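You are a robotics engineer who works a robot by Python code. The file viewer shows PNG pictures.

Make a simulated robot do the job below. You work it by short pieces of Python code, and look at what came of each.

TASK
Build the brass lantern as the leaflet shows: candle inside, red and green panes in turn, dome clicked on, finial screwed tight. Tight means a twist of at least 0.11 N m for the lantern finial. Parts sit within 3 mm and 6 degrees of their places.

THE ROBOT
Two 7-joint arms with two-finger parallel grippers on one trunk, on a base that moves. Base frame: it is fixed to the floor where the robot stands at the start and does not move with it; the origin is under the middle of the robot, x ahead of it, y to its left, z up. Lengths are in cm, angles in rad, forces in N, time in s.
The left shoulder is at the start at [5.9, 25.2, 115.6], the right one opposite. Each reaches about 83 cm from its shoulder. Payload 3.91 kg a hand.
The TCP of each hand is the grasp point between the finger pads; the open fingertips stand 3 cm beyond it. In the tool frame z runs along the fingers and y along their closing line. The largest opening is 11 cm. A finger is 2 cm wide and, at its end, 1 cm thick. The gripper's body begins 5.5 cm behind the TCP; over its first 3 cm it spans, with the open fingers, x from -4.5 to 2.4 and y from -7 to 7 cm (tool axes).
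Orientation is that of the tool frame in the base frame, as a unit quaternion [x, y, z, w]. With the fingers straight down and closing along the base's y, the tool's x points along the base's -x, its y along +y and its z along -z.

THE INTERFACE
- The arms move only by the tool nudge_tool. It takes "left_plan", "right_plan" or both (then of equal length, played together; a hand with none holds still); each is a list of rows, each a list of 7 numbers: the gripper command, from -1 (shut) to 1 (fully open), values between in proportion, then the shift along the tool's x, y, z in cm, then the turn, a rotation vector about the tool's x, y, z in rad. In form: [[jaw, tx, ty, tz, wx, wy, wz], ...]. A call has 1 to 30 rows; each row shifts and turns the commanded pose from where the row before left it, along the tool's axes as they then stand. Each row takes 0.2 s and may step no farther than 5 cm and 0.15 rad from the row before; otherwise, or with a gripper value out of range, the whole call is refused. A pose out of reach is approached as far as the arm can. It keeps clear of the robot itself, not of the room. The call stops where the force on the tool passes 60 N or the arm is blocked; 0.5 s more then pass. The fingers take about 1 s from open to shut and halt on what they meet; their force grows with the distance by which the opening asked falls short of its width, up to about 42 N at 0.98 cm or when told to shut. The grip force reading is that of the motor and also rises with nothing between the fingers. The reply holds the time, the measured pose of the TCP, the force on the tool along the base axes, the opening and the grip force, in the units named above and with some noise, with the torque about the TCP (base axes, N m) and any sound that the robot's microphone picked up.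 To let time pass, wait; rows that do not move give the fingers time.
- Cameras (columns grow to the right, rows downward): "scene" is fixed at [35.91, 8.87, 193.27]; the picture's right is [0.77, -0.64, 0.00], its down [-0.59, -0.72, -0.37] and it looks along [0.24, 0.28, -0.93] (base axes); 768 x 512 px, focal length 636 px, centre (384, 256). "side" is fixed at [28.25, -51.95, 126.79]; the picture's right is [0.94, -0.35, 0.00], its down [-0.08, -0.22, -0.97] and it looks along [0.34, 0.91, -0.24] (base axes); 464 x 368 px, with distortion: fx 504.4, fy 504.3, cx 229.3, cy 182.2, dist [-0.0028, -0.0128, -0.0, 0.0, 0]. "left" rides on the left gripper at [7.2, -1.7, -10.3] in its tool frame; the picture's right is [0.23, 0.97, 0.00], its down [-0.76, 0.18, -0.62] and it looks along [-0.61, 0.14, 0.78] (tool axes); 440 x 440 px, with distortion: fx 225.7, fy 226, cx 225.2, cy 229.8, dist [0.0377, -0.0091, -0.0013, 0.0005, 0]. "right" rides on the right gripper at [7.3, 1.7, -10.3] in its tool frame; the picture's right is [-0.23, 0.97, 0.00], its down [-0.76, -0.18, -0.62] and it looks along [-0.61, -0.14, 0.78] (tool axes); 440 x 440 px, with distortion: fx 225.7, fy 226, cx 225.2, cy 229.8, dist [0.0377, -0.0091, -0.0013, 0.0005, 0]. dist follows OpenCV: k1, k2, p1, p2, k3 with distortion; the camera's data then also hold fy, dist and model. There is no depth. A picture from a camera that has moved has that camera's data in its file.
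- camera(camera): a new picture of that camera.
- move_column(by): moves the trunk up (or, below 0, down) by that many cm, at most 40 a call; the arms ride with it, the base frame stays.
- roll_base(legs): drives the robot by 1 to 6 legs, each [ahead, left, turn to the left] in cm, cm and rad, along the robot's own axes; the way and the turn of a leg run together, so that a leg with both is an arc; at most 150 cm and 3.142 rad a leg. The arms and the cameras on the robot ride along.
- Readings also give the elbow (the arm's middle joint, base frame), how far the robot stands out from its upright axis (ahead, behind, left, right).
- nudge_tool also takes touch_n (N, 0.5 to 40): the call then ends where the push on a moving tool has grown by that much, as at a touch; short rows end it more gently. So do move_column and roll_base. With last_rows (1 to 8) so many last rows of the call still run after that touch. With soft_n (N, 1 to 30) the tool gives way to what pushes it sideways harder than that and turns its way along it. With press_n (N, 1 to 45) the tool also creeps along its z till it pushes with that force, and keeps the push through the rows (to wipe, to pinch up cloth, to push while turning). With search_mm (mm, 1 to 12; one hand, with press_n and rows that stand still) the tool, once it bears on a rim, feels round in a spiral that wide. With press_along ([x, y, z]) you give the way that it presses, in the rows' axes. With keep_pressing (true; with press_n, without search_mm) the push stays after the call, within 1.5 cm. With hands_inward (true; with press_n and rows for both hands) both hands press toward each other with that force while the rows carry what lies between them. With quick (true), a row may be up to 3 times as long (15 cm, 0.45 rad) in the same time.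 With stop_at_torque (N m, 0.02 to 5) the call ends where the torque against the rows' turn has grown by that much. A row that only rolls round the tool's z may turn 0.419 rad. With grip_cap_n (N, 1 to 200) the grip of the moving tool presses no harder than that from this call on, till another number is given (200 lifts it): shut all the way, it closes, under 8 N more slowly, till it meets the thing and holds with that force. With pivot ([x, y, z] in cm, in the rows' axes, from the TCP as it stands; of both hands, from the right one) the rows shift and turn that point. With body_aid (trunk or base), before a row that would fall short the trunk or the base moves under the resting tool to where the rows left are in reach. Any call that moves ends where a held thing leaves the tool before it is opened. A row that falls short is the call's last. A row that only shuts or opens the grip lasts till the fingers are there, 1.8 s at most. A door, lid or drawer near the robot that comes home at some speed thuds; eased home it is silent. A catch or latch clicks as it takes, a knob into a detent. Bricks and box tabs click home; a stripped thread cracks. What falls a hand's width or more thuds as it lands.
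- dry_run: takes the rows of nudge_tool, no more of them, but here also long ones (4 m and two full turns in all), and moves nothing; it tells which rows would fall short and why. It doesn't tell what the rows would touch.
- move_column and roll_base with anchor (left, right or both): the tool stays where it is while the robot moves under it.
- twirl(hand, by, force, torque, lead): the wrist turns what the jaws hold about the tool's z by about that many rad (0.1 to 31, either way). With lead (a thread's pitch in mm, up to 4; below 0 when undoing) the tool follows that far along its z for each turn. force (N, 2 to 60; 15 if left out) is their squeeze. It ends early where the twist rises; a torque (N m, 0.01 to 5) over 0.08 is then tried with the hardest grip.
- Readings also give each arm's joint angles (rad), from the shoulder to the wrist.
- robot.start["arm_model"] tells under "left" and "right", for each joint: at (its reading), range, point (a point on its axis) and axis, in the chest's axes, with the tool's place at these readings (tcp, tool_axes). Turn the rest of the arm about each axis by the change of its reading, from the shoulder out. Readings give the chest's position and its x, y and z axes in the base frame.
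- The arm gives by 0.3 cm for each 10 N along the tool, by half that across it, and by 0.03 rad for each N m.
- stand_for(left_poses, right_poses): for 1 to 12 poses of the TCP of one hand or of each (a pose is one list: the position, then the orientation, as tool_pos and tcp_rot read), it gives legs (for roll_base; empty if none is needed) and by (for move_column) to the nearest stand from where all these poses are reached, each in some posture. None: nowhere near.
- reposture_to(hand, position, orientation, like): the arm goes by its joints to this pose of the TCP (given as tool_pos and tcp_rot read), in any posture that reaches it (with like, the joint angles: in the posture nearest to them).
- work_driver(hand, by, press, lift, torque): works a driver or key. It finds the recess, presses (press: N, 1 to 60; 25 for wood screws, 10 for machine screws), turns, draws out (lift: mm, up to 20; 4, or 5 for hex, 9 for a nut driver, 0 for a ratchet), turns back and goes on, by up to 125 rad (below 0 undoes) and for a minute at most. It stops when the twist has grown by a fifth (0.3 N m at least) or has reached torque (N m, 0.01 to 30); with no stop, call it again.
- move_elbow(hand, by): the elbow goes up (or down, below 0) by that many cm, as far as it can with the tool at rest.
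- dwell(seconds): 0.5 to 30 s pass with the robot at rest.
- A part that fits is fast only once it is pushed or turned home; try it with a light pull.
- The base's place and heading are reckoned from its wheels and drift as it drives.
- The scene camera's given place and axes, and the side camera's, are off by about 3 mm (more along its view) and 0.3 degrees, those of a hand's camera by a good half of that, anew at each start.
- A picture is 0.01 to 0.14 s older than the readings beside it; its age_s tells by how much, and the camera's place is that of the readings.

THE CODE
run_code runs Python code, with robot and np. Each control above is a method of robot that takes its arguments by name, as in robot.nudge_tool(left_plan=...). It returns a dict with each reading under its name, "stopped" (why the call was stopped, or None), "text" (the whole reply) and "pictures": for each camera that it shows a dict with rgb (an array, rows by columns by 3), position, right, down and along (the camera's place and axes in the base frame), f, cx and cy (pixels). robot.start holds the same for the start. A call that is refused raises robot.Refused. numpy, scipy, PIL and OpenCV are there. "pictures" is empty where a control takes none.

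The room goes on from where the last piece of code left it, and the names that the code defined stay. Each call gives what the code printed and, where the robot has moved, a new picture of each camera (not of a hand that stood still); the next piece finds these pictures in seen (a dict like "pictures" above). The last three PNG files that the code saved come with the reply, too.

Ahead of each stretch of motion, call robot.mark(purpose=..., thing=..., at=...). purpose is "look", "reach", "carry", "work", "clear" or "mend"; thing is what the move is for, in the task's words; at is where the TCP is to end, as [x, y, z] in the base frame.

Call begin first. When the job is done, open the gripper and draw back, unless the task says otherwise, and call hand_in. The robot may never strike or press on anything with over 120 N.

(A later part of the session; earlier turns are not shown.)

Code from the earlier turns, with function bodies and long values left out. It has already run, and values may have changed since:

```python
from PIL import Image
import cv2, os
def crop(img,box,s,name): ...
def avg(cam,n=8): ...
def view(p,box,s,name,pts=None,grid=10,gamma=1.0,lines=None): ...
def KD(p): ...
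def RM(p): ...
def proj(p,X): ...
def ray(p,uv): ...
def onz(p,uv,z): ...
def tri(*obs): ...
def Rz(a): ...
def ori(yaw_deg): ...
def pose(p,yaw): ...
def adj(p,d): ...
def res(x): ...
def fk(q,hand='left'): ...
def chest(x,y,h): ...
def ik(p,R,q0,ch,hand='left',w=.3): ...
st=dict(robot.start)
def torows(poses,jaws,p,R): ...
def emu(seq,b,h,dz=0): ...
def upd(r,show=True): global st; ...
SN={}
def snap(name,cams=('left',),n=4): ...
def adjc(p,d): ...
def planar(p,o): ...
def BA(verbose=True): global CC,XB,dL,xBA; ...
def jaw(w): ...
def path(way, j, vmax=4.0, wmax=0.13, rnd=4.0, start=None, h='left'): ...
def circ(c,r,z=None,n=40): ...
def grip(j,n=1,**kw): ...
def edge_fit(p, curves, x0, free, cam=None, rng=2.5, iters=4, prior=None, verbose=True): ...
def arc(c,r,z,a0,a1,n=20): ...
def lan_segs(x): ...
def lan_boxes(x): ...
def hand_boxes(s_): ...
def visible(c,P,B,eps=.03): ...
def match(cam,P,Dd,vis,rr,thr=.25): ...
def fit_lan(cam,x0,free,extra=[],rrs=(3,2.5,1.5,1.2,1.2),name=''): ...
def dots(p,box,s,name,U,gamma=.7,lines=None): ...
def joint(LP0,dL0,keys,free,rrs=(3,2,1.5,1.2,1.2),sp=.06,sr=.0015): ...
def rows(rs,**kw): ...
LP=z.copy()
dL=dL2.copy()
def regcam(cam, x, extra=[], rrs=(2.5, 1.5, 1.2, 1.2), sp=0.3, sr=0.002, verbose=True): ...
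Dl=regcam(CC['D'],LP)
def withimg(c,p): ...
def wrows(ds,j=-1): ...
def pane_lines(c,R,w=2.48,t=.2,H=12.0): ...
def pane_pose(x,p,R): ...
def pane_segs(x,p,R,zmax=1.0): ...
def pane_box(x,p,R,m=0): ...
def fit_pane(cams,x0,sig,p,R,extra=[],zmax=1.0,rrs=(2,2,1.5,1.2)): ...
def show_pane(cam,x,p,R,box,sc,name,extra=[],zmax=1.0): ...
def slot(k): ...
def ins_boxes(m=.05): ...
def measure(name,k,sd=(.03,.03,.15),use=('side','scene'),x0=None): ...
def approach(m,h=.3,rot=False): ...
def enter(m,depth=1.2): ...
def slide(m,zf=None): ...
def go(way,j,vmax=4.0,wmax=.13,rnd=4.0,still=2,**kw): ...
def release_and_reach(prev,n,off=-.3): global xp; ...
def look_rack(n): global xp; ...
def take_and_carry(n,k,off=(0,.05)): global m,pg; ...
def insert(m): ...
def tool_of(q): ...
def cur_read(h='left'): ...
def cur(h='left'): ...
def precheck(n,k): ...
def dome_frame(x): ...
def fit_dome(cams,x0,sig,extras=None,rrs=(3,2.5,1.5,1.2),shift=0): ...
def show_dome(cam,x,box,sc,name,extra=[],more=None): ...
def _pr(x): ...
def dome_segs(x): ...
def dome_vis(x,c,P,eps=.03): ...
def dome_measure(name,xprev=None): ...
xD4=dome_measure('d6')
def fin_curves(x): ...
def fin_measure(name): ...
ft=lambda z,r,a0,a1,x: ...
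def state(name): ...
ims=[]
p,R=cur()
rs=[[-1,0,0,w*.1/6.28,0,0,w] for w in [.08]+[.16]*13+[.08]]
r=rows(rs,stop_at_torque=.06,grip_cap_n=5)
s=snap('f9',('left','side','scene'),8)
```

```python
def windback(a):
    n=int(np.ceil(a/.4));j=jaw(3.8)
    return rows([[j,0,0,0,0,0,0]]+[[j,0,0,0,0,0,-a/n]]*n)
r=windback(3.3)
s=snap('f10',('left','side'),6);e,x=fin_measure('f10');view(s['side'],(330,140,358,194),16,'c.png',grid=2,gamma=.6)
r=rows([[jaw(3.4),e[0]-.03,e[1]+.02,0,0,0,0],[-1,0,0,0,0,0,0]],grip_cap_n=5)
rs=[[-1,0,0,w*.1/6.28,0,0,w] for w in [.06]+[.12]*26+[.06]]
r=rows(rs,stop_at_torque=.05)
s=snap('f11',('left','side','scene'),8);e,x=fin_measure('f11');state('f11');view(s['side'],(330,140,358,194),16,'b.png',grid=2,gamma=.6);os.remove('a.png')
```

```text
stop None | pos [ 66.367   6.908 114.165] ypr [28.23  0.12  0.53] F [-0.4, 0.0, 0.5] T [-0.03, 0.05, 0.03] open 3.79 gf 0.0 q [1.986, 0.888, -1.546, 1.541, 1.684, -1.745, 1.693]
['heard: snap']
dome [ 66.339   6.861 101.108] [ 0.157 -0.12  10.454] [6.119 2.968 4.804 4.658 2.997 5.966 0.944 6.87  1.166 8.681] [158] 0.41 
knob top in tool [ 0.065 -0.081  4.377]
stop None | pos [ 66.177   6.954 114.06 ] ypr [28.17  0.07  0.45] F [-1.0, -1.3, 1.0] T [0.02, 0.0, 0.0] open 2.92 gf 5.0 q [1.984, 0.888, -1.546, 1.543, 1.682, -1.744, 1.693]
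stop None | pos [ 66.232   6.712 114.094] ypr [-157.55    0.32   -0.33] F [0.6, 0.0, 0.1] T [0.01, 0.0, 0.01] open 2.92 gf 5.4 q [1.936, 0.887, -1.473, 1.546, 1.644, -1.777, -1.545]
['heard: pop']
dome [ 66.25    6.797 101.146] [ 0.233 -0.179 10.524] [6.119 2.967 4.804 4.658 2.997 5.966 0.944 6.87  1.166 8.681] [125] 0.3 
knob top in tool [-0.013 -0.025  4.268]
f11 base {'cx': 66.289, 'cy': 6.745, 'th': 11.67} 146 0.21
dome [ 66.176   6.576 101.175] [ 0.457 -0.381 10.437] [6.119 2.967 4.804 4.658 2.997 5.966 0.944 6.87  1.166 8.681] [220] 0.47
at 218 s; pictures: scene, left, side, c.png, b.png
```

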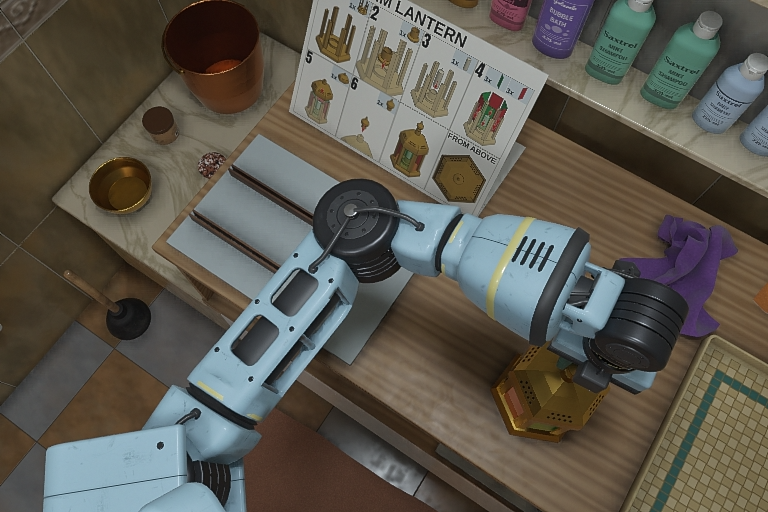

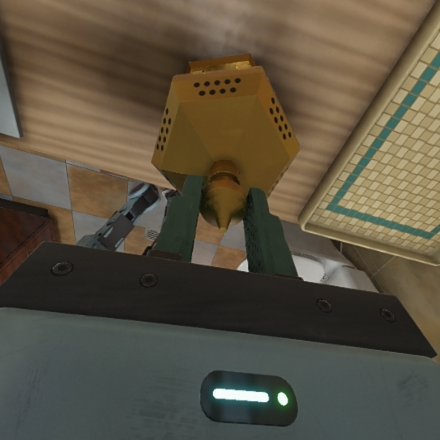

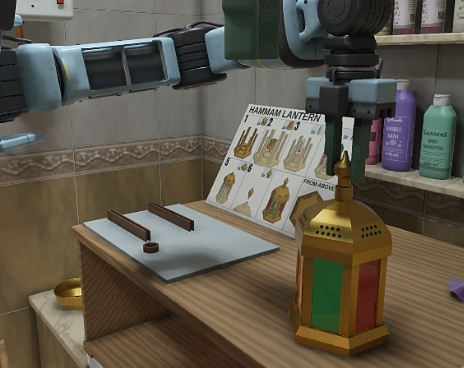

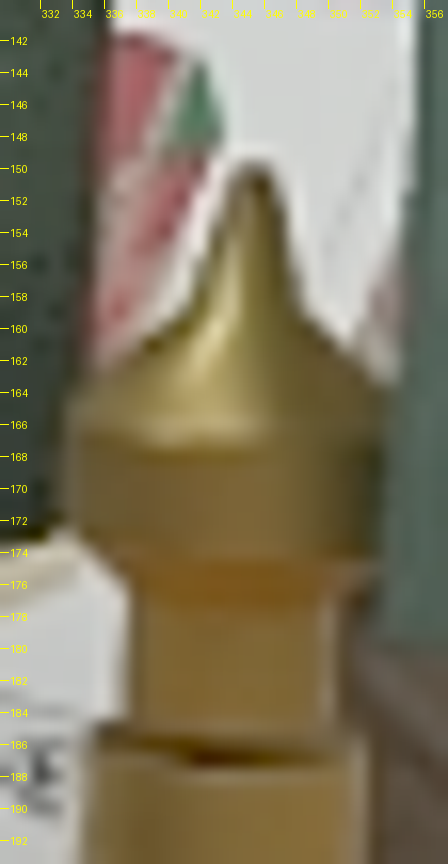

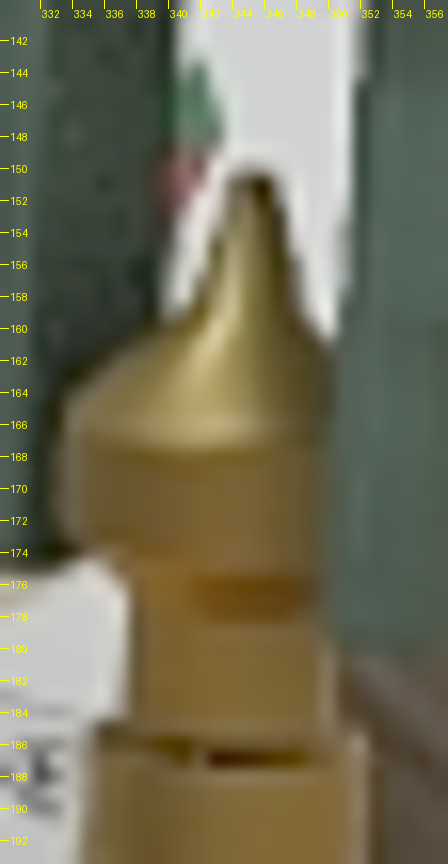

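```python
p,R=cur();robot.mark(purpose='mend',thing='dome',at=list(p))
r=rows([[-1,0,0,0,0,0,0]]+[[-1,0,0,-.25,0,0,-.005]]*4+[[-1,0,0,0,0,0,0]]*3,grip_cap_n=25)
s=snap('f12',('left','side','scene'),6);e,x=fin_measure('f12');state('f12');view(s['side'],(280,135,400,365),4.5,'b.png',gamma=.7);os.remove('a.png')
```

```text
stop None | pos [ 66.314   6.839 115.238] ypr [-156.67    0.16   -0.57] F [0.3, 0.0, -2.0] T [-0.01, -0.01, -0.02] open 2.86 gf 22.5 q [1.95, 0.88, -1.464, 1.532, 1.651, -1.799, -1.531]
['left_mean force: [-0.07, -0.2, -2.71]']
dome [ 66.282   6.957 102.261] [ 0.34  -0.134 11.358] [6.119 2.967 4.804 4.658 2.997 5.966 0.944 6.87  1.166 8.681] [128] 0.38 
knob top in tool [-0.034 -0.039  4.298]
f12 base {'cx': 66.304, 'cy': 6.743, 'th': 11.543} 143 0.2
dome [ 66.394   6.606 100.941] [1.382 2.773 9.111] [6.119 2.968 4.804 4.658 2.997 5.966 0.944 6.87  1.166 8.681] [128] 0.75
at 220 s; pictures: scene, left, side, b.png
```

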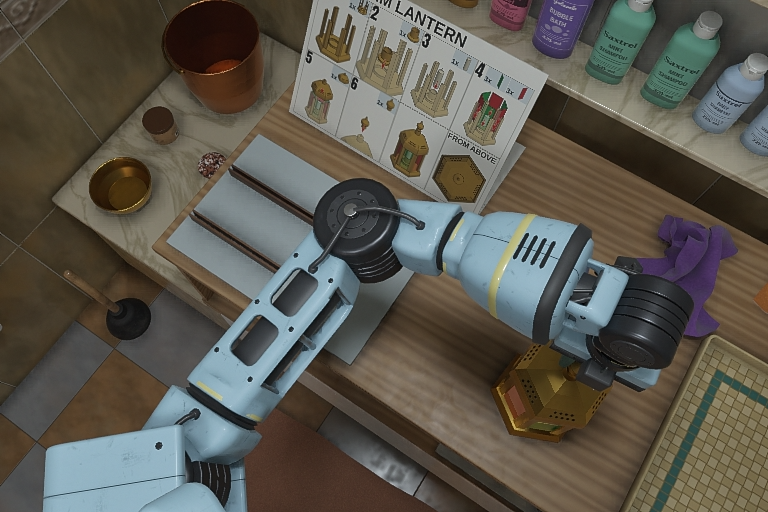

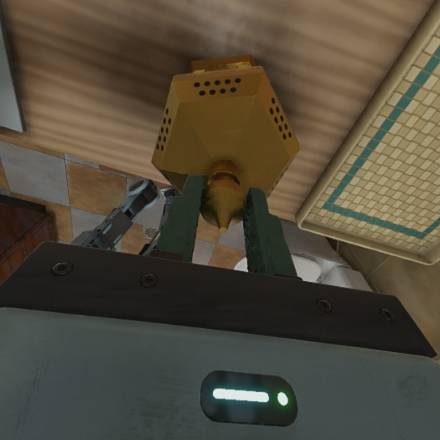

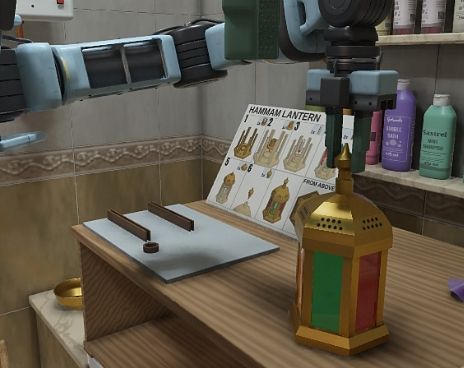

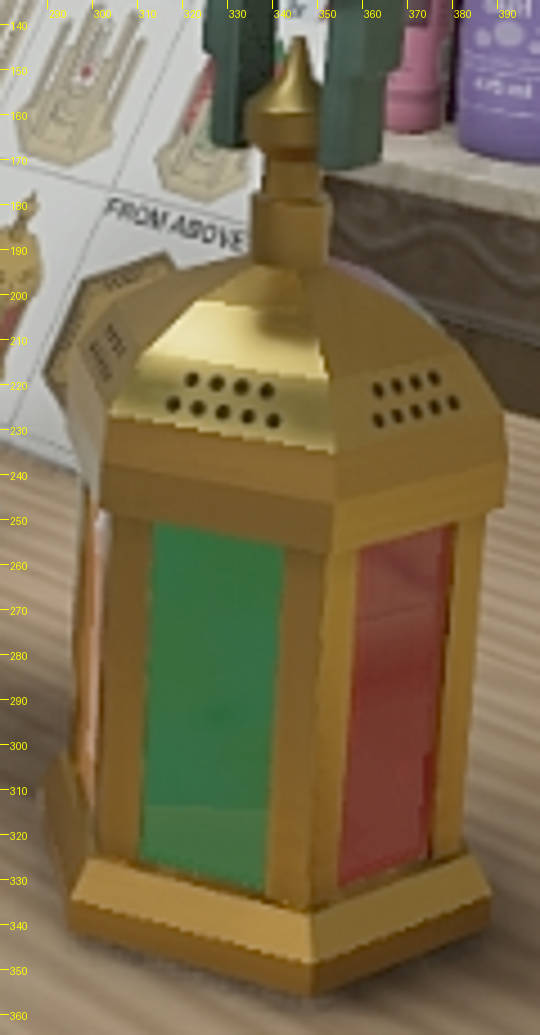

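```python
x0=xD4.copy();x0[2]=102.3;x0[5]=np.radians(11.4)
xx=dome_measure('d7',x0);d=LP[:2]-xx[:2]
assert np.abs(d).max()<.25
r=rows(wrows([[d[0],d[1],-.1]]+[[0,0,-.15]]*10),touch_n=5)
xx=dome_measure('d8',xD4.copy());os.remove('a.png')
```

```text
reg [-0.039 -0.135  0.001] [-0.015  0.01   0.006] 33 0.17
reg [-0.017  0.007 -0.017] [-0.002 -0.003  0.001] 155 0.2
dome [ 66.279   6.777 102.212] [ 0.63  -0.422 11.539] [6.119 2.968 4.804 4.658 2.997 5.966 0.944 6.87  1.165 8.681] [148, 220, 174] 0.47 [ 0.044 -0.001  0.024 -0.002 -0.033  0.016 -0.028  0.     0.008]
offset [0.032 0.056] bottom z 102.21190743090676 yaw -0.17596915683007963
stop stopped in row 10 (left hand): the force on the tool changed by as much as was asked; the commanded pose now lies on the row's line, as far along as the tool got | pos [ 66.268   6.763 114.092] ypr [-156.6     0.21   -0.55] F [-0.2, 0.3, -2.4] T [-0.01, 0.0, 0.01] open 2.86 gf 23.2 q [1.929, 0.885, -1.464, 1.545, 1.641, -1.784, -1.525]
["stopped in row 10 (left hand): the force on the tool changed by as much as was asked; the commanded pose now lies on the row's line, as far along as the tool got"]
reg [-0.06  -0.142  0.005] [-0.017  0.01   0.005] 32 0.2
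reg [-0.016  0.006 -0.018] [-0.002 -0.003  0.001] 147 0.21
dome [ 66.196   6.705 101.14 ] [ 0.552 -0.278 11.685] [6.119 2.967 4.804 4.658 2.997 5.966 0.944 6.87  1.165 8.682] [146, 224, 169] 0.48 [ 0.016  0.001  0.012  0.008 -0.018  0.01  -0.016  0.005  0.004]
offset [-0.05  -0.016] bottom z 101.13999667253195 yaw -0.029148321473001896
at 223 s; pictures: scene, left, side, b.png
```

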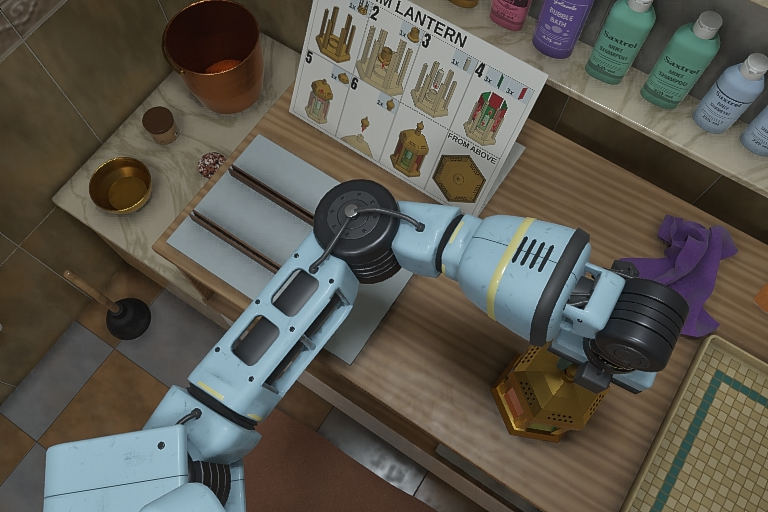

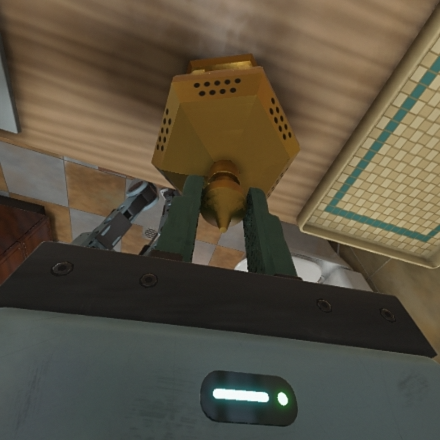

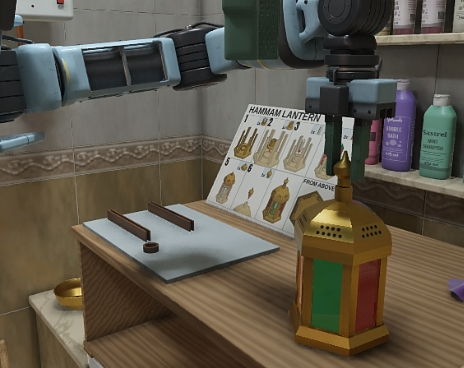

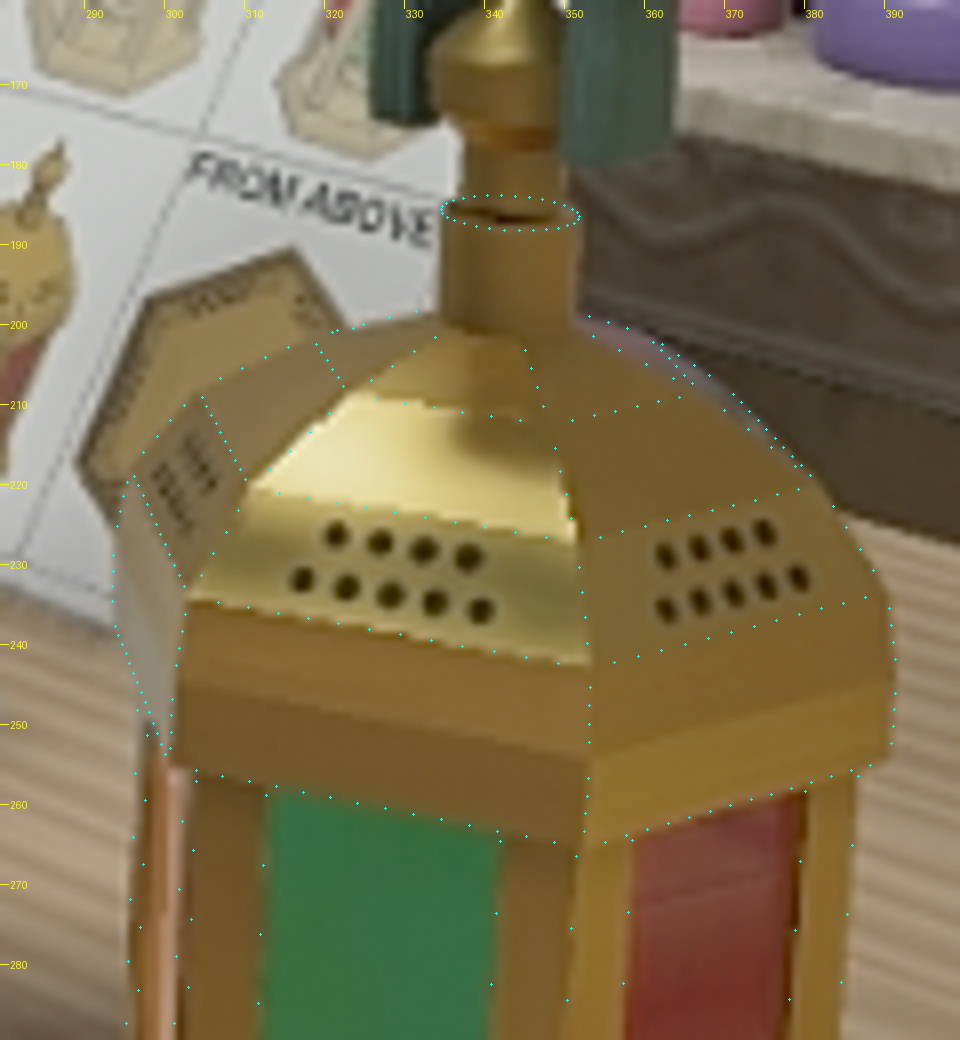

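```python
p,R=cur();robot.mark(purpose='work',thing='dome',at=list(p))
r=rows([[-1,0,0,0,0,0,0]]*6,press_n=18,grip_cap_n=200)
xx=dome_measure('d9',xD4.copy());os.remove('a.png');os.remove('b.png');state('d9');
```

```text
stop None | pos [ 66.159   6.78  114.006] ypr [-156.54    0.32   -0.29] F [3.5, 3.6, 15.7] T [0.09, 0.06, 0.03] open 2.85 gf 40.4 q [1.923, 0.885, -1.461, 1.545, 1.635, -1.78, -1.525]
['left_mean force: [1.92, 2.91, 13.05]']
reg [-0.043 -0.006  0.009] [-0.003 -0.002 -0.002] 29 0.11
reg [-0.014  0.006 -0.018] [-0.002 -0.002  0.001] 149 0.2
dome [ 66.178   6.729 101.087] [ 0.225 -0.214 11.82 ] [6.119 2.967 4.804 4.658 2.997 5.966 0.944 6.87  1.165 8.681] [140, 224, 171] 0.48 [ 0.112  0.004 -0.008 -0.037 -0.015  0.023 -0.064 -0.008  0.021]
offset [-0.068  0.009] bottom z 101.08723079191458 yaw 0.10540272680805726
d9 base {'cx': 66.292, 'cy': 6.737, 'th': 11.594} 146 0.19
dome [ 66.133   6.57  101.121] [ 0.265 -0.131 11.808] [6.119 2.968 4.804 4.658 2.997 5.966 0.944 6.87  1.166 8.681] [225] 0.41
at 224 s; pictures: scene, side
```

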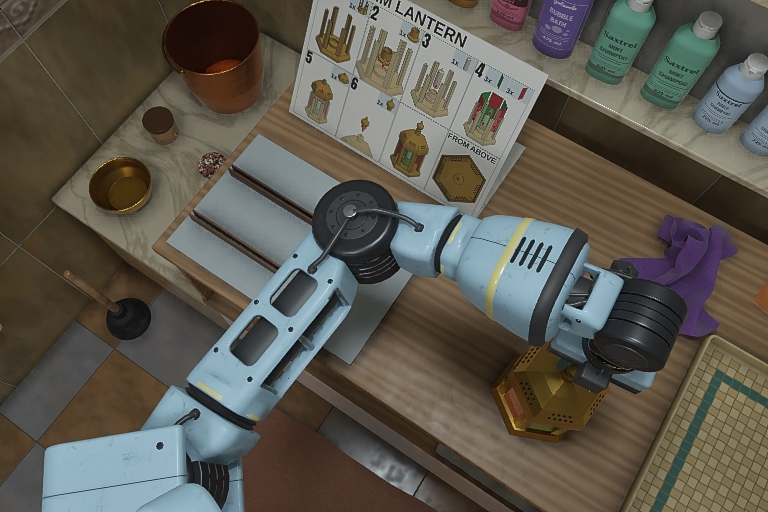

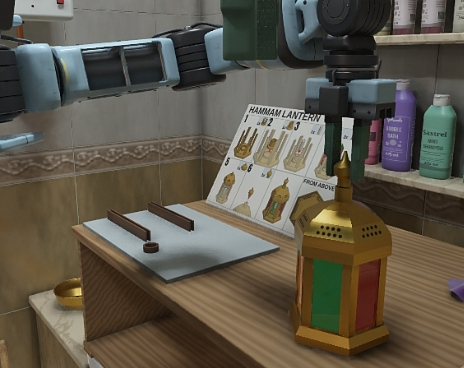

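```python
for n in ('d3','d4','d6','f1','f6','f7','f9','f10','f11','d8','d9'):
    s=SN[n];hb=hand_boxes(s['st']);print(n,s['st']['t'],end=' ')
    x,_=fit_dome([withimg(Dl,s['side'])],np.r_[66.165,6.575,xD4[2:]],[.02,.02,.2,.005,.005,.03]+[.001]*10,[hb])
print([k for k in st.keys()])
```

```text
d3 163.9 dome [ 66.161   6.571 101.203] [ 0.237 -0.238 11.832] [6.119 2.967 4.804 4.658 2.997 5.966 0.944 6.87  1.166 8.681] [200] 0.43 
d4 164.9 dome [ 66.16    6.571 101.202] [ 0.275 -0.268 11.788] [6.119 2.967 4.804 4.658 2.997 5.966 0.944 6.87  1.166 8.681] [193] 0.4 
d6 167.7 dome [ 66.16    6.571 101.202] [ 0.259 -0.2   11.77 ] [6.119 2.968 4.804 4.658 2.997 5.966 0.944 6.87  1.166 8.681] [192] 0.3 
f1 173.4 dome [ 66.162   6.566 101.216] [ 0.284 -0.267 11.711] [6.119 2.967 4.804 4.658 2.997 5.966 0.944 6.87  1.166 8.681] [240] 0.3 
f6 183.4 dome [ 66.162   6.569 101.203] [ 0.273 -0.215 11.716] [6.119 2.967 4.804 4.658 2.997 5.966 0.944 6.87  1.166 8.681] [217] 0.42 
f7 188.2 dome [ 66.154   6.577 101.146] [ 0.149 -0.245 10.563] [6.119 2.967 4.804 4.658 2.997 5.966 0.944 6.87  1.166 8.681] [211] 0.44 
f9 208.1 dome [ 66.157   6.576 101.168] [ 0.059 -0.357 10.474] [6.119 2.968 4.804 4.658 2.997 5.966 0.944 6.87  1.166 8.681] [218] 0.46 
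f10 210.7 dome [ 66.16    6.572 101.154] [ 0.188 -0.234 10.529] [6.119 2.968 4.804 4.658 2.997 5.966 0.944 6.87  1.166 8.681] [213] 0.44 
f11 218.3 dome [ 66.166   6.567 101.177] [ 0.434 -0.335 10.459] [6.119 2.967 4.804 4.658 2.997 5.966 0.944 6.87  1.166 8.681] [219] 0.44 
d8 223.0 dome [ 66.134   6.584 101.149] [ 0.383 -0.257 11.593] [6.119 2.967 4.804 4.658 2.997 5.966 0.944 6.87  1.166 8.681] [222] 0.45 
d9 224.3 dome [ 66.145   6.577 101.115] [ 0.211 -0.151 11.765] [6.119 2.968 4.804 4.658 2.997 5.966 0.944 6.87  1.166 8.681] [227] 0.43 
['stopped', 'text', 't', 'left_tool_pos', 'left_tcp_rot', 'left_contact_force', 'left_wrist_torque', 'left_opening', 'left_grip_force', 'left_joint angles', 'left_elbow', 'right_tool_pos', 'right_tcp_rot', 'right_contact_force', 'right_wrist_torque', 'right_opening', 'right_grip_force', 'right_joint angles', 'right_elbow', 'trunk travel left (down, up)', 'robot x, y, heading', 'stands out', 'chest position', 'chest axes', 'pictures', 'arm_model', "left joints allow a turn about the tool's z of", 'stopped in row 8 (left hand)', 'left_mean force', 'right_mean force', 'stopped in row 13 (left hand)', 'stopped in row 24 (left hand)', 'stopped in row 25 (left hand)', 'stopped in row 26 (left hand)', 'heard', 'stopped in row 12 (left hand)', 'stopped in row 10 (left hand)', 'fingers rolled', 'strokes']
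at 224 s; pictures: none, as the robot has not moved
```

```python
p,R=cur();robot.mark(purpose='mend',thing='dome',at=list(p))
r=rows([[-1,0,0,-.2,0,0,0]]*5+[[-1,0,0,0,0,0,0]]*3)
p1,_=cur()
if st['left_mean force'][2]>-3.5 and p1[2]-p[2]>.2:
    r=rows(wrows([[0,0,d] for d in (.4,.7,.8,.6,.3)]+[[0,0,0]]*3))
    p1,_=cur();x0=xD4.copy();x0[2]=101.1+p1[2]-p[2]
    xx=dome_measure('d10',x0);os.remove('a.png')
```

```text
stop None | pos [ 66.315   6.83  114.261] ypr [-156.67    0.29   -0.58] F [0.5, 0.9, -1.9] T [0.02, -0.05, -0.01] open 2.85 gf 40.7 q [1.927, 0.883, -1.456, 1.545, 1.637, -1.789, -1.525]
['left_mean force: [0.44, 0.09, -2.35]']
stop None | pos [ 66.309   6.615 117.089] ypr [-156.57    0.17   -0.48] F [0.0, 0.2, -2.6] T [0.0, 0.02, 0.0] open 2.85 gf 40.9 q [1.965, 0.866, -1.431, 1.515, 1.658, -1.845, -1.529]
['left_mean force: [-0.06, -0.16, -2.7]']
reg [-0.093 -0.079  0.009] [-0.017  0.001 -0.   ] 37 0.18
reg [-0.015 -0.    -0.006] [-0.001 -0.002  0.002] 193 0.22
dome [ 66.13    6.601 104.089] [ 0.338 -0.156 11.737] [6.119 2.968 4.804 4.658 2.997 5.966 0.944 6.87  1.165 8.681] [159, 228, 175] 0.49 [-0.009  0.007  0.027  0.025 -0.017  0.014 -0.003  0.003 -0.006]
offset [-0.116 -0.12 ] bottom z 104.08934930220586 yaw 0.022253453606316306
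at 228 s; pictures: scene, left, side, b.png
```

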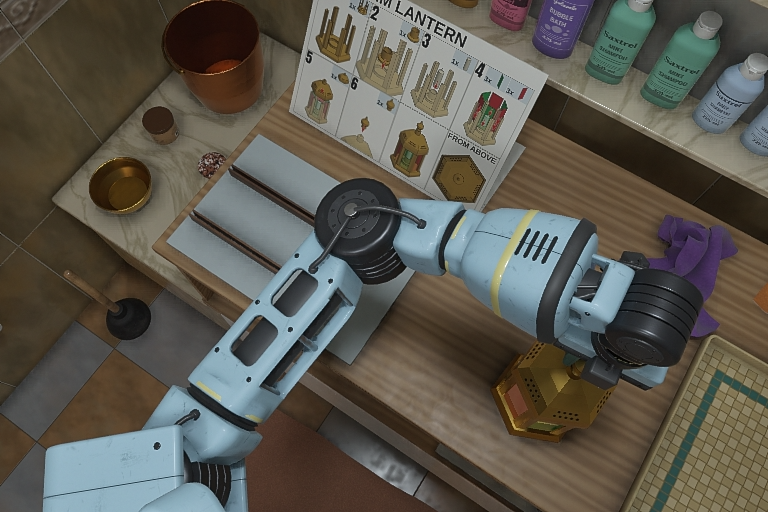

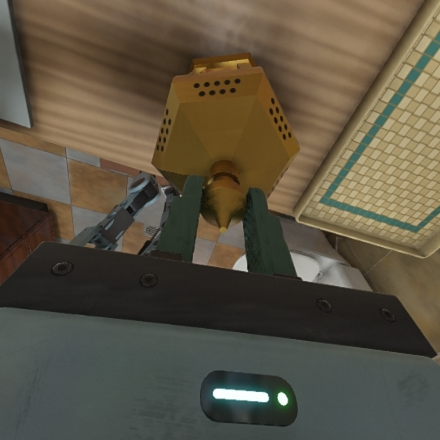

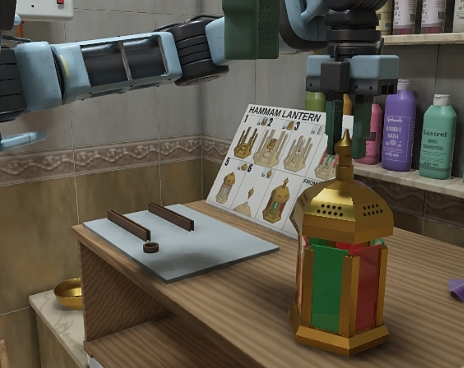

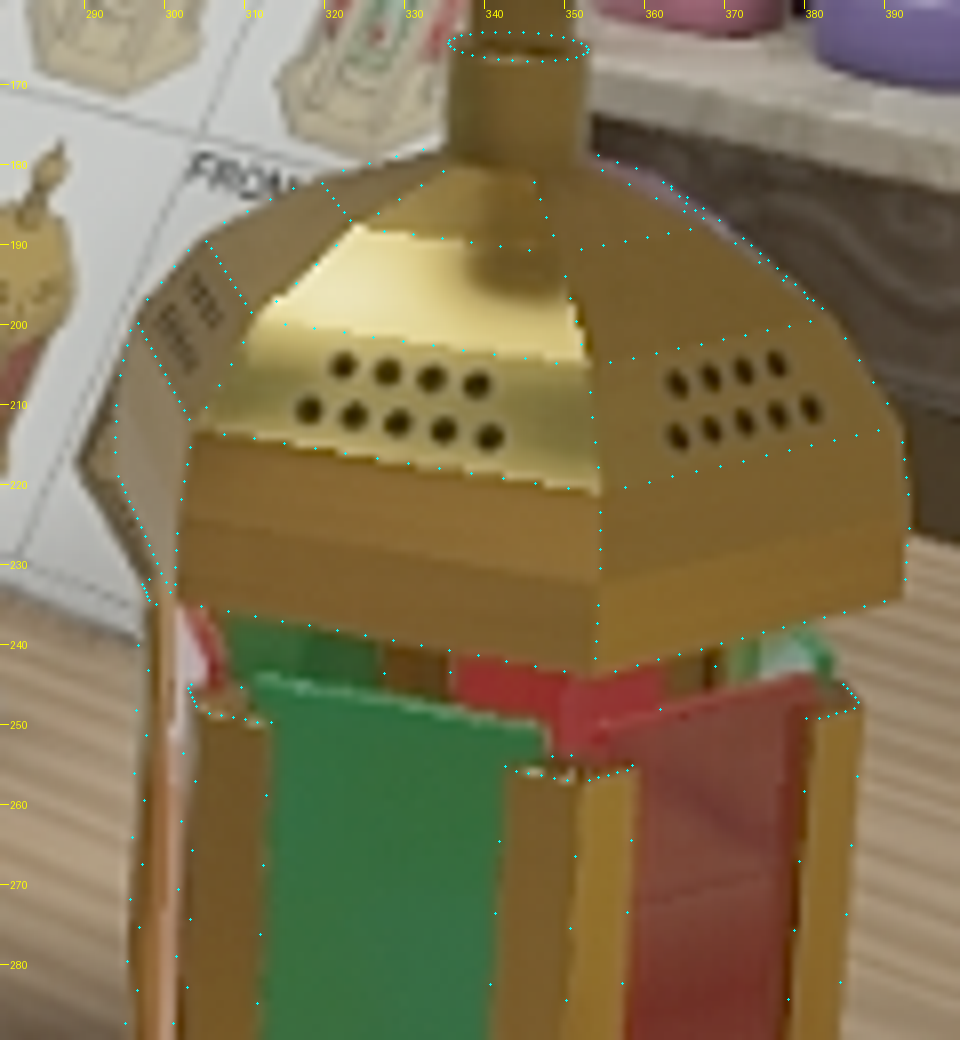

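```python
d=LP[:2]-xx[:2]
r=rows(wrows([[d[0],d[1],-.45],[0,0,-.5],[0,0,-.5],[0,0,-.35]]+[[0,0,-.15]]*13),touch_n=5)
xx=dome_measure('d11',xD4.copy());os.remove('a.png');os.remove('b.png')
def dz(n):
    s=SN[n];return fit_dome([withimg(Dl,s['side'])],np.r_[66.165,6.575,xD4[2:]],[.02,.02,.2,.005,.005,.03]+[.001]*10,[hand_boxes(s['st'])])[0]
dz('d11');
```

```text
stop stopped in row 14 (left hand): the force on the tool changed by as much as was asked; the commanded pose now lies on the row's line, as far along as the tool got | pos [ 66.25    6.848 114.152] ypr [-156.57    0.31   -0.5 ] F [0.2, 0.3, -2.7] T [-0.06, -0.04, -0.03] open 2.85 gf 40.8 q [1.913, 0.885, -1.436, 1.543, 1.63, -1.798, -1.529]
["stopped in row 14 (left hand): the force on the tool changed by as much as was asked; the commanded pose now lies on the row's line, as far along as the tool got"]
reg [-0.042 -0.11   0.005] [-0.012  0.007  0.005] 31 0.22
reg [-0.016  0.007 -0.019] [-0.002 -0.003  0.001] 150 0.2
dome [ 66.212   6.79  101.202] [ 0.322 -0.074 11.768] [6.119 2.967 4.804 4.658 2.997 5.966 0.944 6.87  1.165 8.682] [148, 227, 169] 0.48 [ 0.041 -0.012 -0.015 -0.004 -0.013  0.014 -0.034  0.026  0.005]
offset [-0.034  0.069] bottom z 101.20191917990843 yaw 0.053236199924355604
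dome [ 66.124   6.595 101.245] [ 0.223 -0.128 11.654] [6.119 2.967 4.804 4.658 2.997 5.966 0.944 6.87  1.166 8.681] [226] 0.47
at 231 s; pictures: scene, left, side
```

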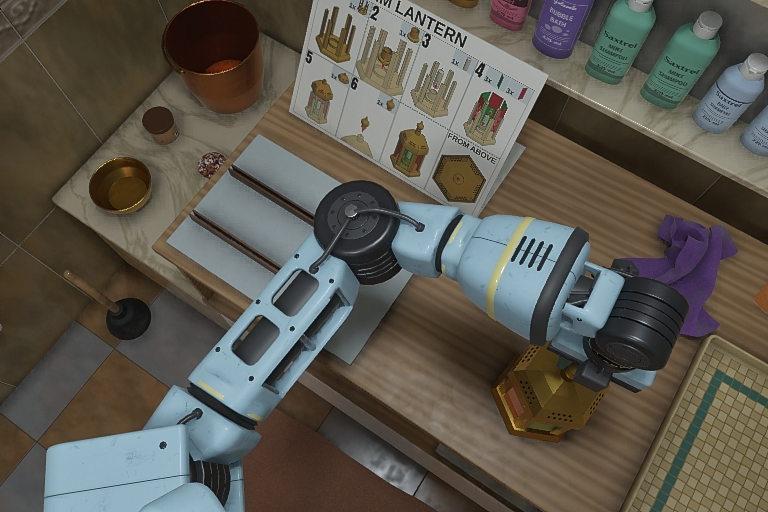

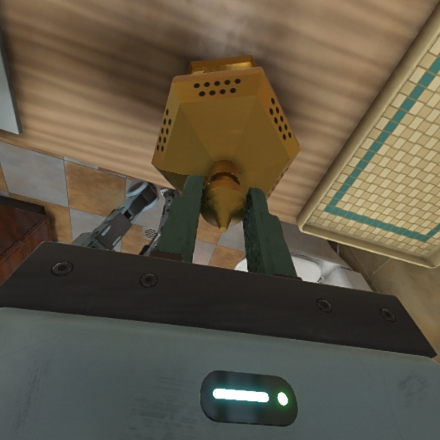

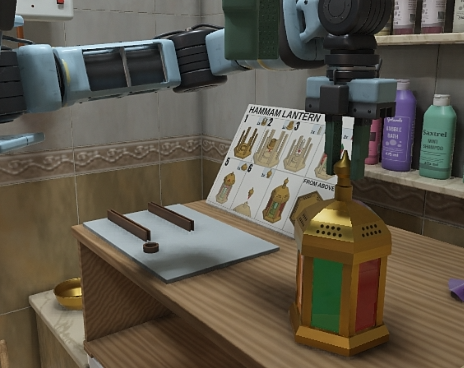

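```python
p,R=cur();robot.mark(purpose='work',thing='dome',at=list(p))
r=rows([[-1,0,0,0,0,0,0]]*7,press_n=18)
snap('d12',('left','side'),6);dz('d12');
```

```text
stop None | pos [ 66.239   6.862 114.036] ypr [-156.58    0.32   -0.27] F [0.4, 2.2, 13.8] T [0.07, 0.05, -0.03] open 2.85 gf 41.0 q [1.906, 0.885, -1.433, 1.545, 1.625, -1.792, -1.529]
['left_mean force: [1.28, 1.03, 12.33]']
dome [ 66.139   6.584 101.13 ] [ 0.173 -0.174 11.768] [6.119 2.967 4.804 4.658 2.997 5.966 0.944 6.87  1.166 8.681] [222] 0.43
at 233 s; pictures: scene, side
```

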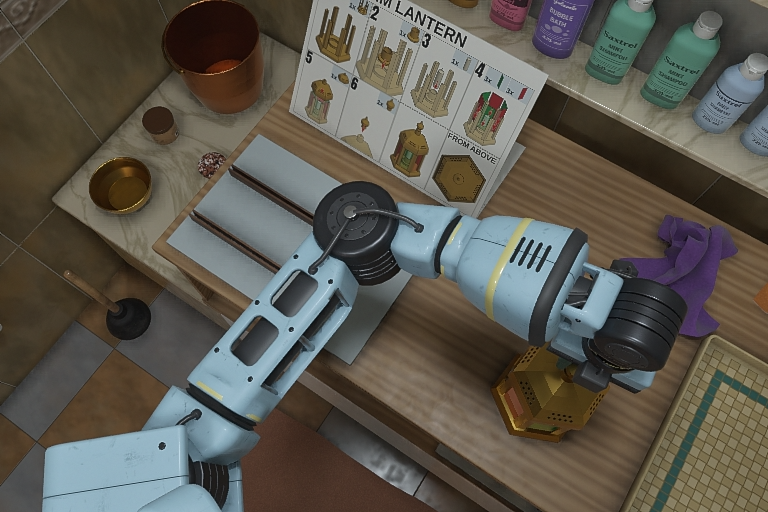

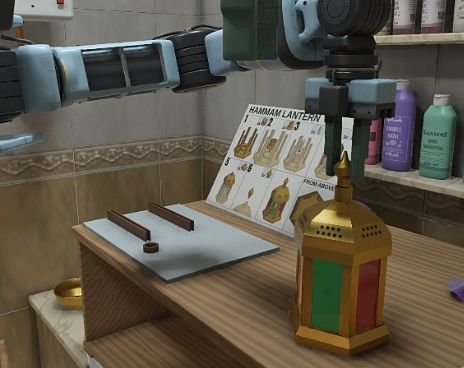

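```python
p,R=cur();robot.mark(purpose='mend',thing='dome',at=list(p))
r=rows([[-1,0,0,-.2,0,0,0]]*2+[[-1,0,0,0,0,0,0]]*2)
r=rows([[jaw(4.4),0,0,0,0,0,0]]*4)
snap('d13',('left','side'),6);dz('d13');
```

```text
stop None | pos [ 66.242   6.842 114.029] ypr [-156.58    0.29   -0.29] F [1.4, 0.0, 5.9] T [0.0, 0.0, 0.0] open 2.85 gf 40.3 q [1.904, 0.885, -1.429, 1.546, 1.623, -1.794, -1.527]
['left_mean force: [-0.08, 0.78, 7.62]']
stop None | pos [ 66.342   6.843 113.96 ] ypr [-156.71    0.25   -0.47] F [-0.2, 0.1, -0.3] T [-0.01, -0.02, 0.0] open 4.41 gf 0.2 q [1.904, 0.885, -1.428, 1.543, 1.625, -1.798, -1.529]
['left_mean force: [-0.18, -0.15, -0.48]']
dome [ 66.153   6.575 101.141] [ 0.226 -0.209 11.778] [6.119 2.967 4.804 4.658 2.997 5.966 0.944 6.87  1.166 8.681] [217] 0.41
at 235 s; pictures: scene, left, side
```

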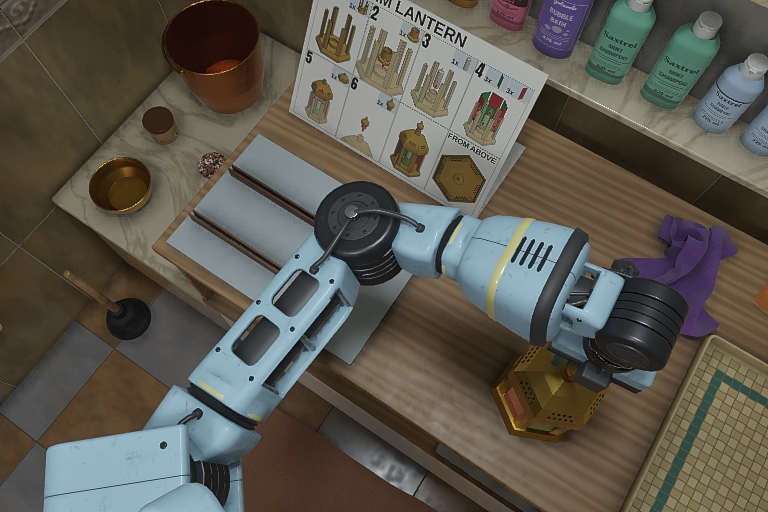

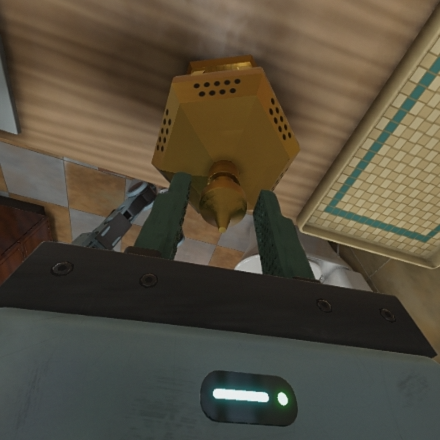

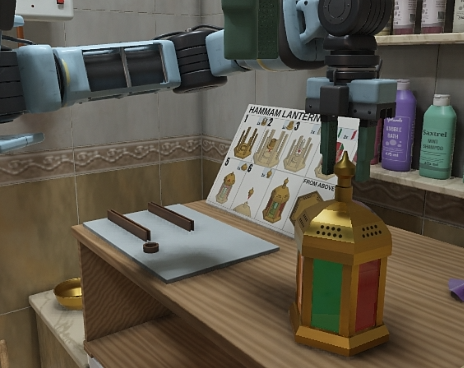

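```python
r=upd(robot.dwell(seconds=3));print(r.get('heard'))
snap('d14',('left','side'),6);dz('d14');
view(SN['d14']['side'],(330,140,358,194),16,'b.png',grid=2,gamma=.6)
```

```text
stop None | pos [ 66.349   6.845 113.931] ypr [-156.71    0.24   -0.49] F [0.2, 0.4, 0.4] T [-0.04, 0.02, -0.03] open 4.41 gf 0.0 q [1.904, 0.885, -1.429, 1.543, 1.625, -1.798, -1.529]
None
dome [ 66.151   6.575 101.137] [ 0.165 -0.192 11.775] [6.119 2.967 4.804 4.658 2.997 5.966 0.944 6.87  1.166 8.681] [219] 0.4
at 238 s; pictures: scene, side, b.png
```

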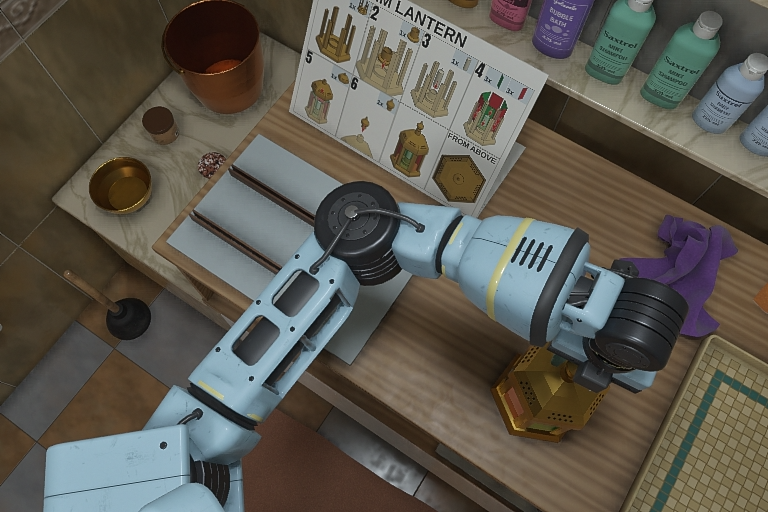

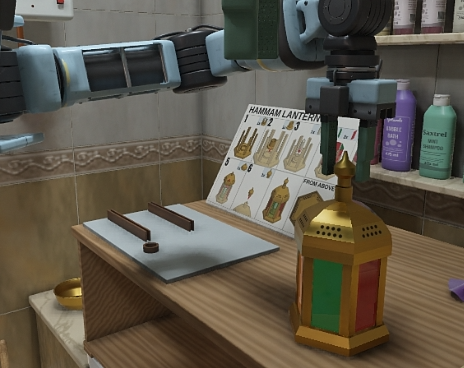

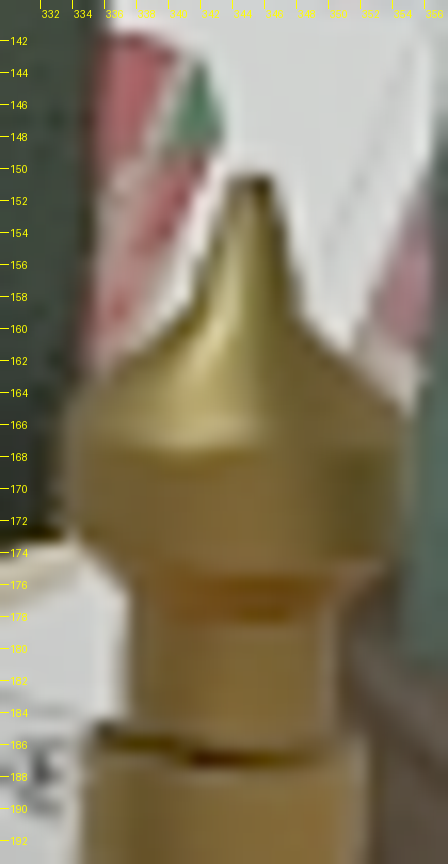

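```python
p,R=cur();robot.mark(purpose='mend',thing='dome',at=[66.3,6.86,110.6])
j=jaw(4.4)
go([([66.3,6.86,111.2],ori(-48.3))],j,vmax=2,wmax=.145,still=0)
r=rows([[j,0,0,.15,0,0,0]]*10,touch_n=8)
snap('d15',('left','side'),6);dz('d15');
view(SN['d15']['side'],(280,120,400,290),6,'b.png',gamma=.7)
```

```text
stop None | pos [ 66.362   6.906 110.997] ypr [-47.93  -0.07  -0.25] F [0.6, 0.7, -0.2] T [0.0, 0.01, 0.01] open 4.41 gf 0.1 q [1.866, 0.908, -1.466, 1.573, 1.613, -1.719, 0.37]
stop stopped in row 8 (left hand): the force on the tool changed by as much as was asked; the commanded pose now lies on the row's line, as far along as the tool got | pos [ 66.277   6.902 110.512] ypr [-47.99  -0.1   -0.2 ] F [-0.3, 0.7, 0.0] T [0.03, 0.0, -0.04] open 4.41 gf 0.6 q [1.855, 0.908, -1.464, 1.576, 1.604, -1.712, 0.37]
['heard: snap', "stopped in row 8 (left hand): the force on the tool changed by as much as was asked; the commanded pose now lies on the row's line, as far along as the tool got"]
dome [ 66.159   6.571 101.204] [ 0.266 -0.227 11.798] [6.119 2.967 4.804 4.658 2.997 5.966 0.944 6.87  1.166 8.681] [186] 0.3
at 243 s; pictures: scene, left, side, b.png
```

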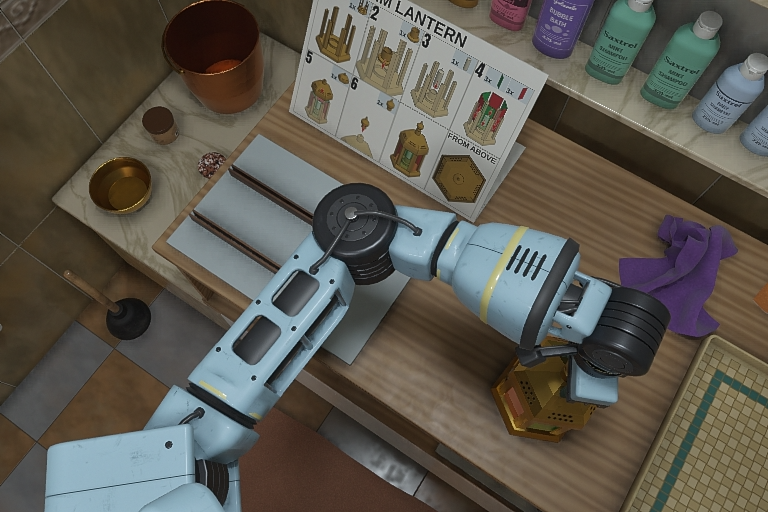

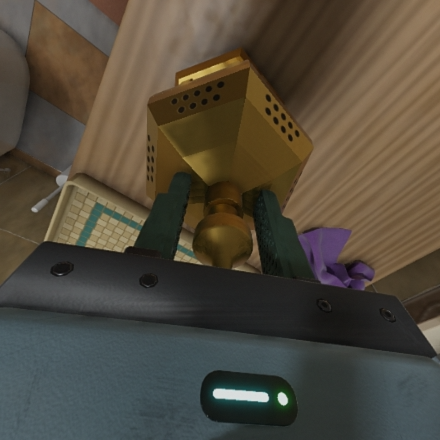

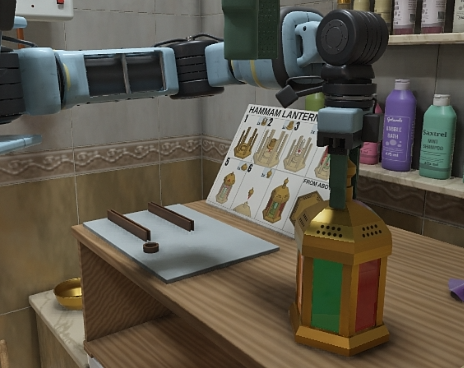

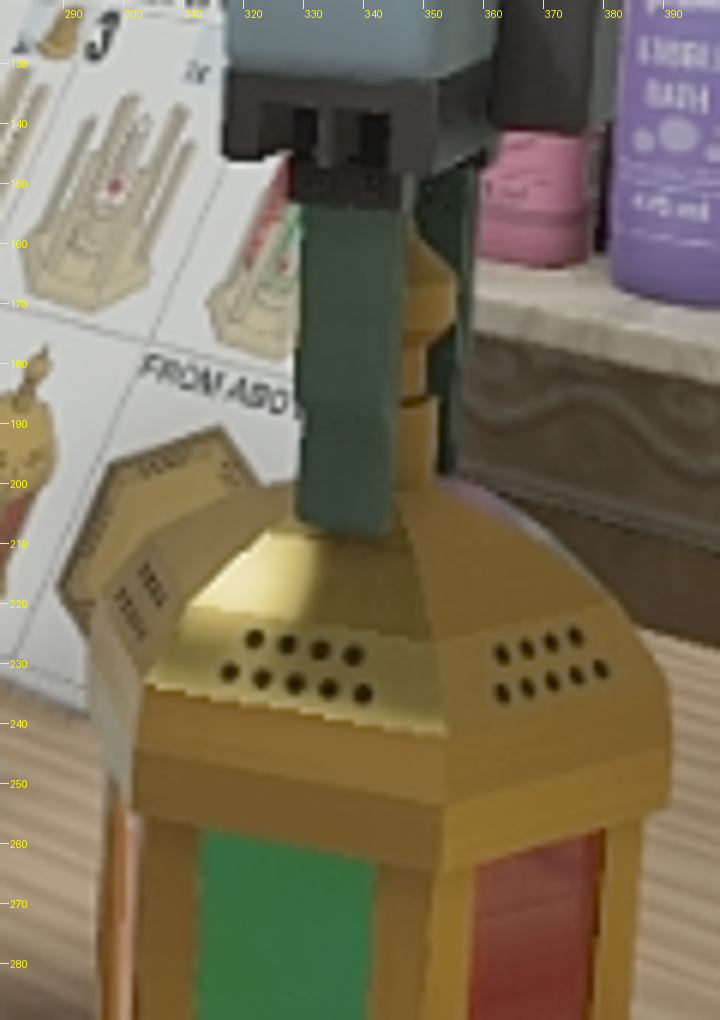

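```python
robot.mark(purpose='reach',thing='finial',at=[66.3,6.88,114.1])
go([([66.3,6.88,114.05],ori(25))],jaw(4.0),vmax=2,wmax=.145,still=2)
s=snap('f13',('left','side'),6);e,x=fin_measure('f13');dz('f13')
r=rows([[jaw(3.5),e[0]-.02,e[1]+.03,0,0,0,0],[-1,0,0,0,0,0,0]]+[[-1,0,0,0,0,0,0]]*3,grip_cap_n=12)
s=snap('f14',('left','side'),6);e,x=fin_measure('f14');dz('f14');os.remove('a.png')
```

```text
stop None | pos [ 66.387   6.965 113.994] ypr [24.97 -0.05 -0.21] F [-0.2, 0.2, -0.5] T [0.02, 0.05, 0.02] open 4.06 gf 0.0 q [1.908, 0.892, -1.436, 1.55, 1.63, -1.784, 1.641]
['left_mean force: [-0.09, 0.03, 0.43]']
dome [ 66.339   6.861 101.148] [ 0.146 -0.095 11.664] [6.119 2.968 4.804 4.658 2.997 5.966 0.944 6.87  1.166 8.681] [153] 0.4 
knob top in tool [ 0.113 -0.073  4.167]
dome [ 66.156   6.571 101.209] [ 0.305 -0.178 11.839] [6.119 2.967 4.804 4.658 2.997 5.966 0.944 6.87  1.166 8.681] [220] 0.45 
stop None | pos [ 66.311   6.84  114.088] ypr [24.96 -0.05 -0.12] F [-0.3, 0.4, 0.6] T [0.0, 0.01, -0.01] open 2.86 gf 10.7 q [1.908, 0.892, -1.436, 1.552, 1.63, -1.784, 1.644]
['left_mean force: [0.04, 0.43, -0.08]']
dome [ 66.323   6.817 101.233] [ 0.113 -0.11  11.712] [6.119 2.968 4.804 4.658 2.997 5.966 0.944 6.87  1.166 8.681] [160] 0.43 
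knob top in tool [ 0.026 -0.025  4.175]
dome [ 66.158   6.569 101.21 ] [ 0.316 -0.203 11.818] [6.119 2.967 4.804 4.658 2.997 5.966 0.944 6.87  1.166 8.681] [216] 0.45
at 248 s; pictures: scene, left, side
```

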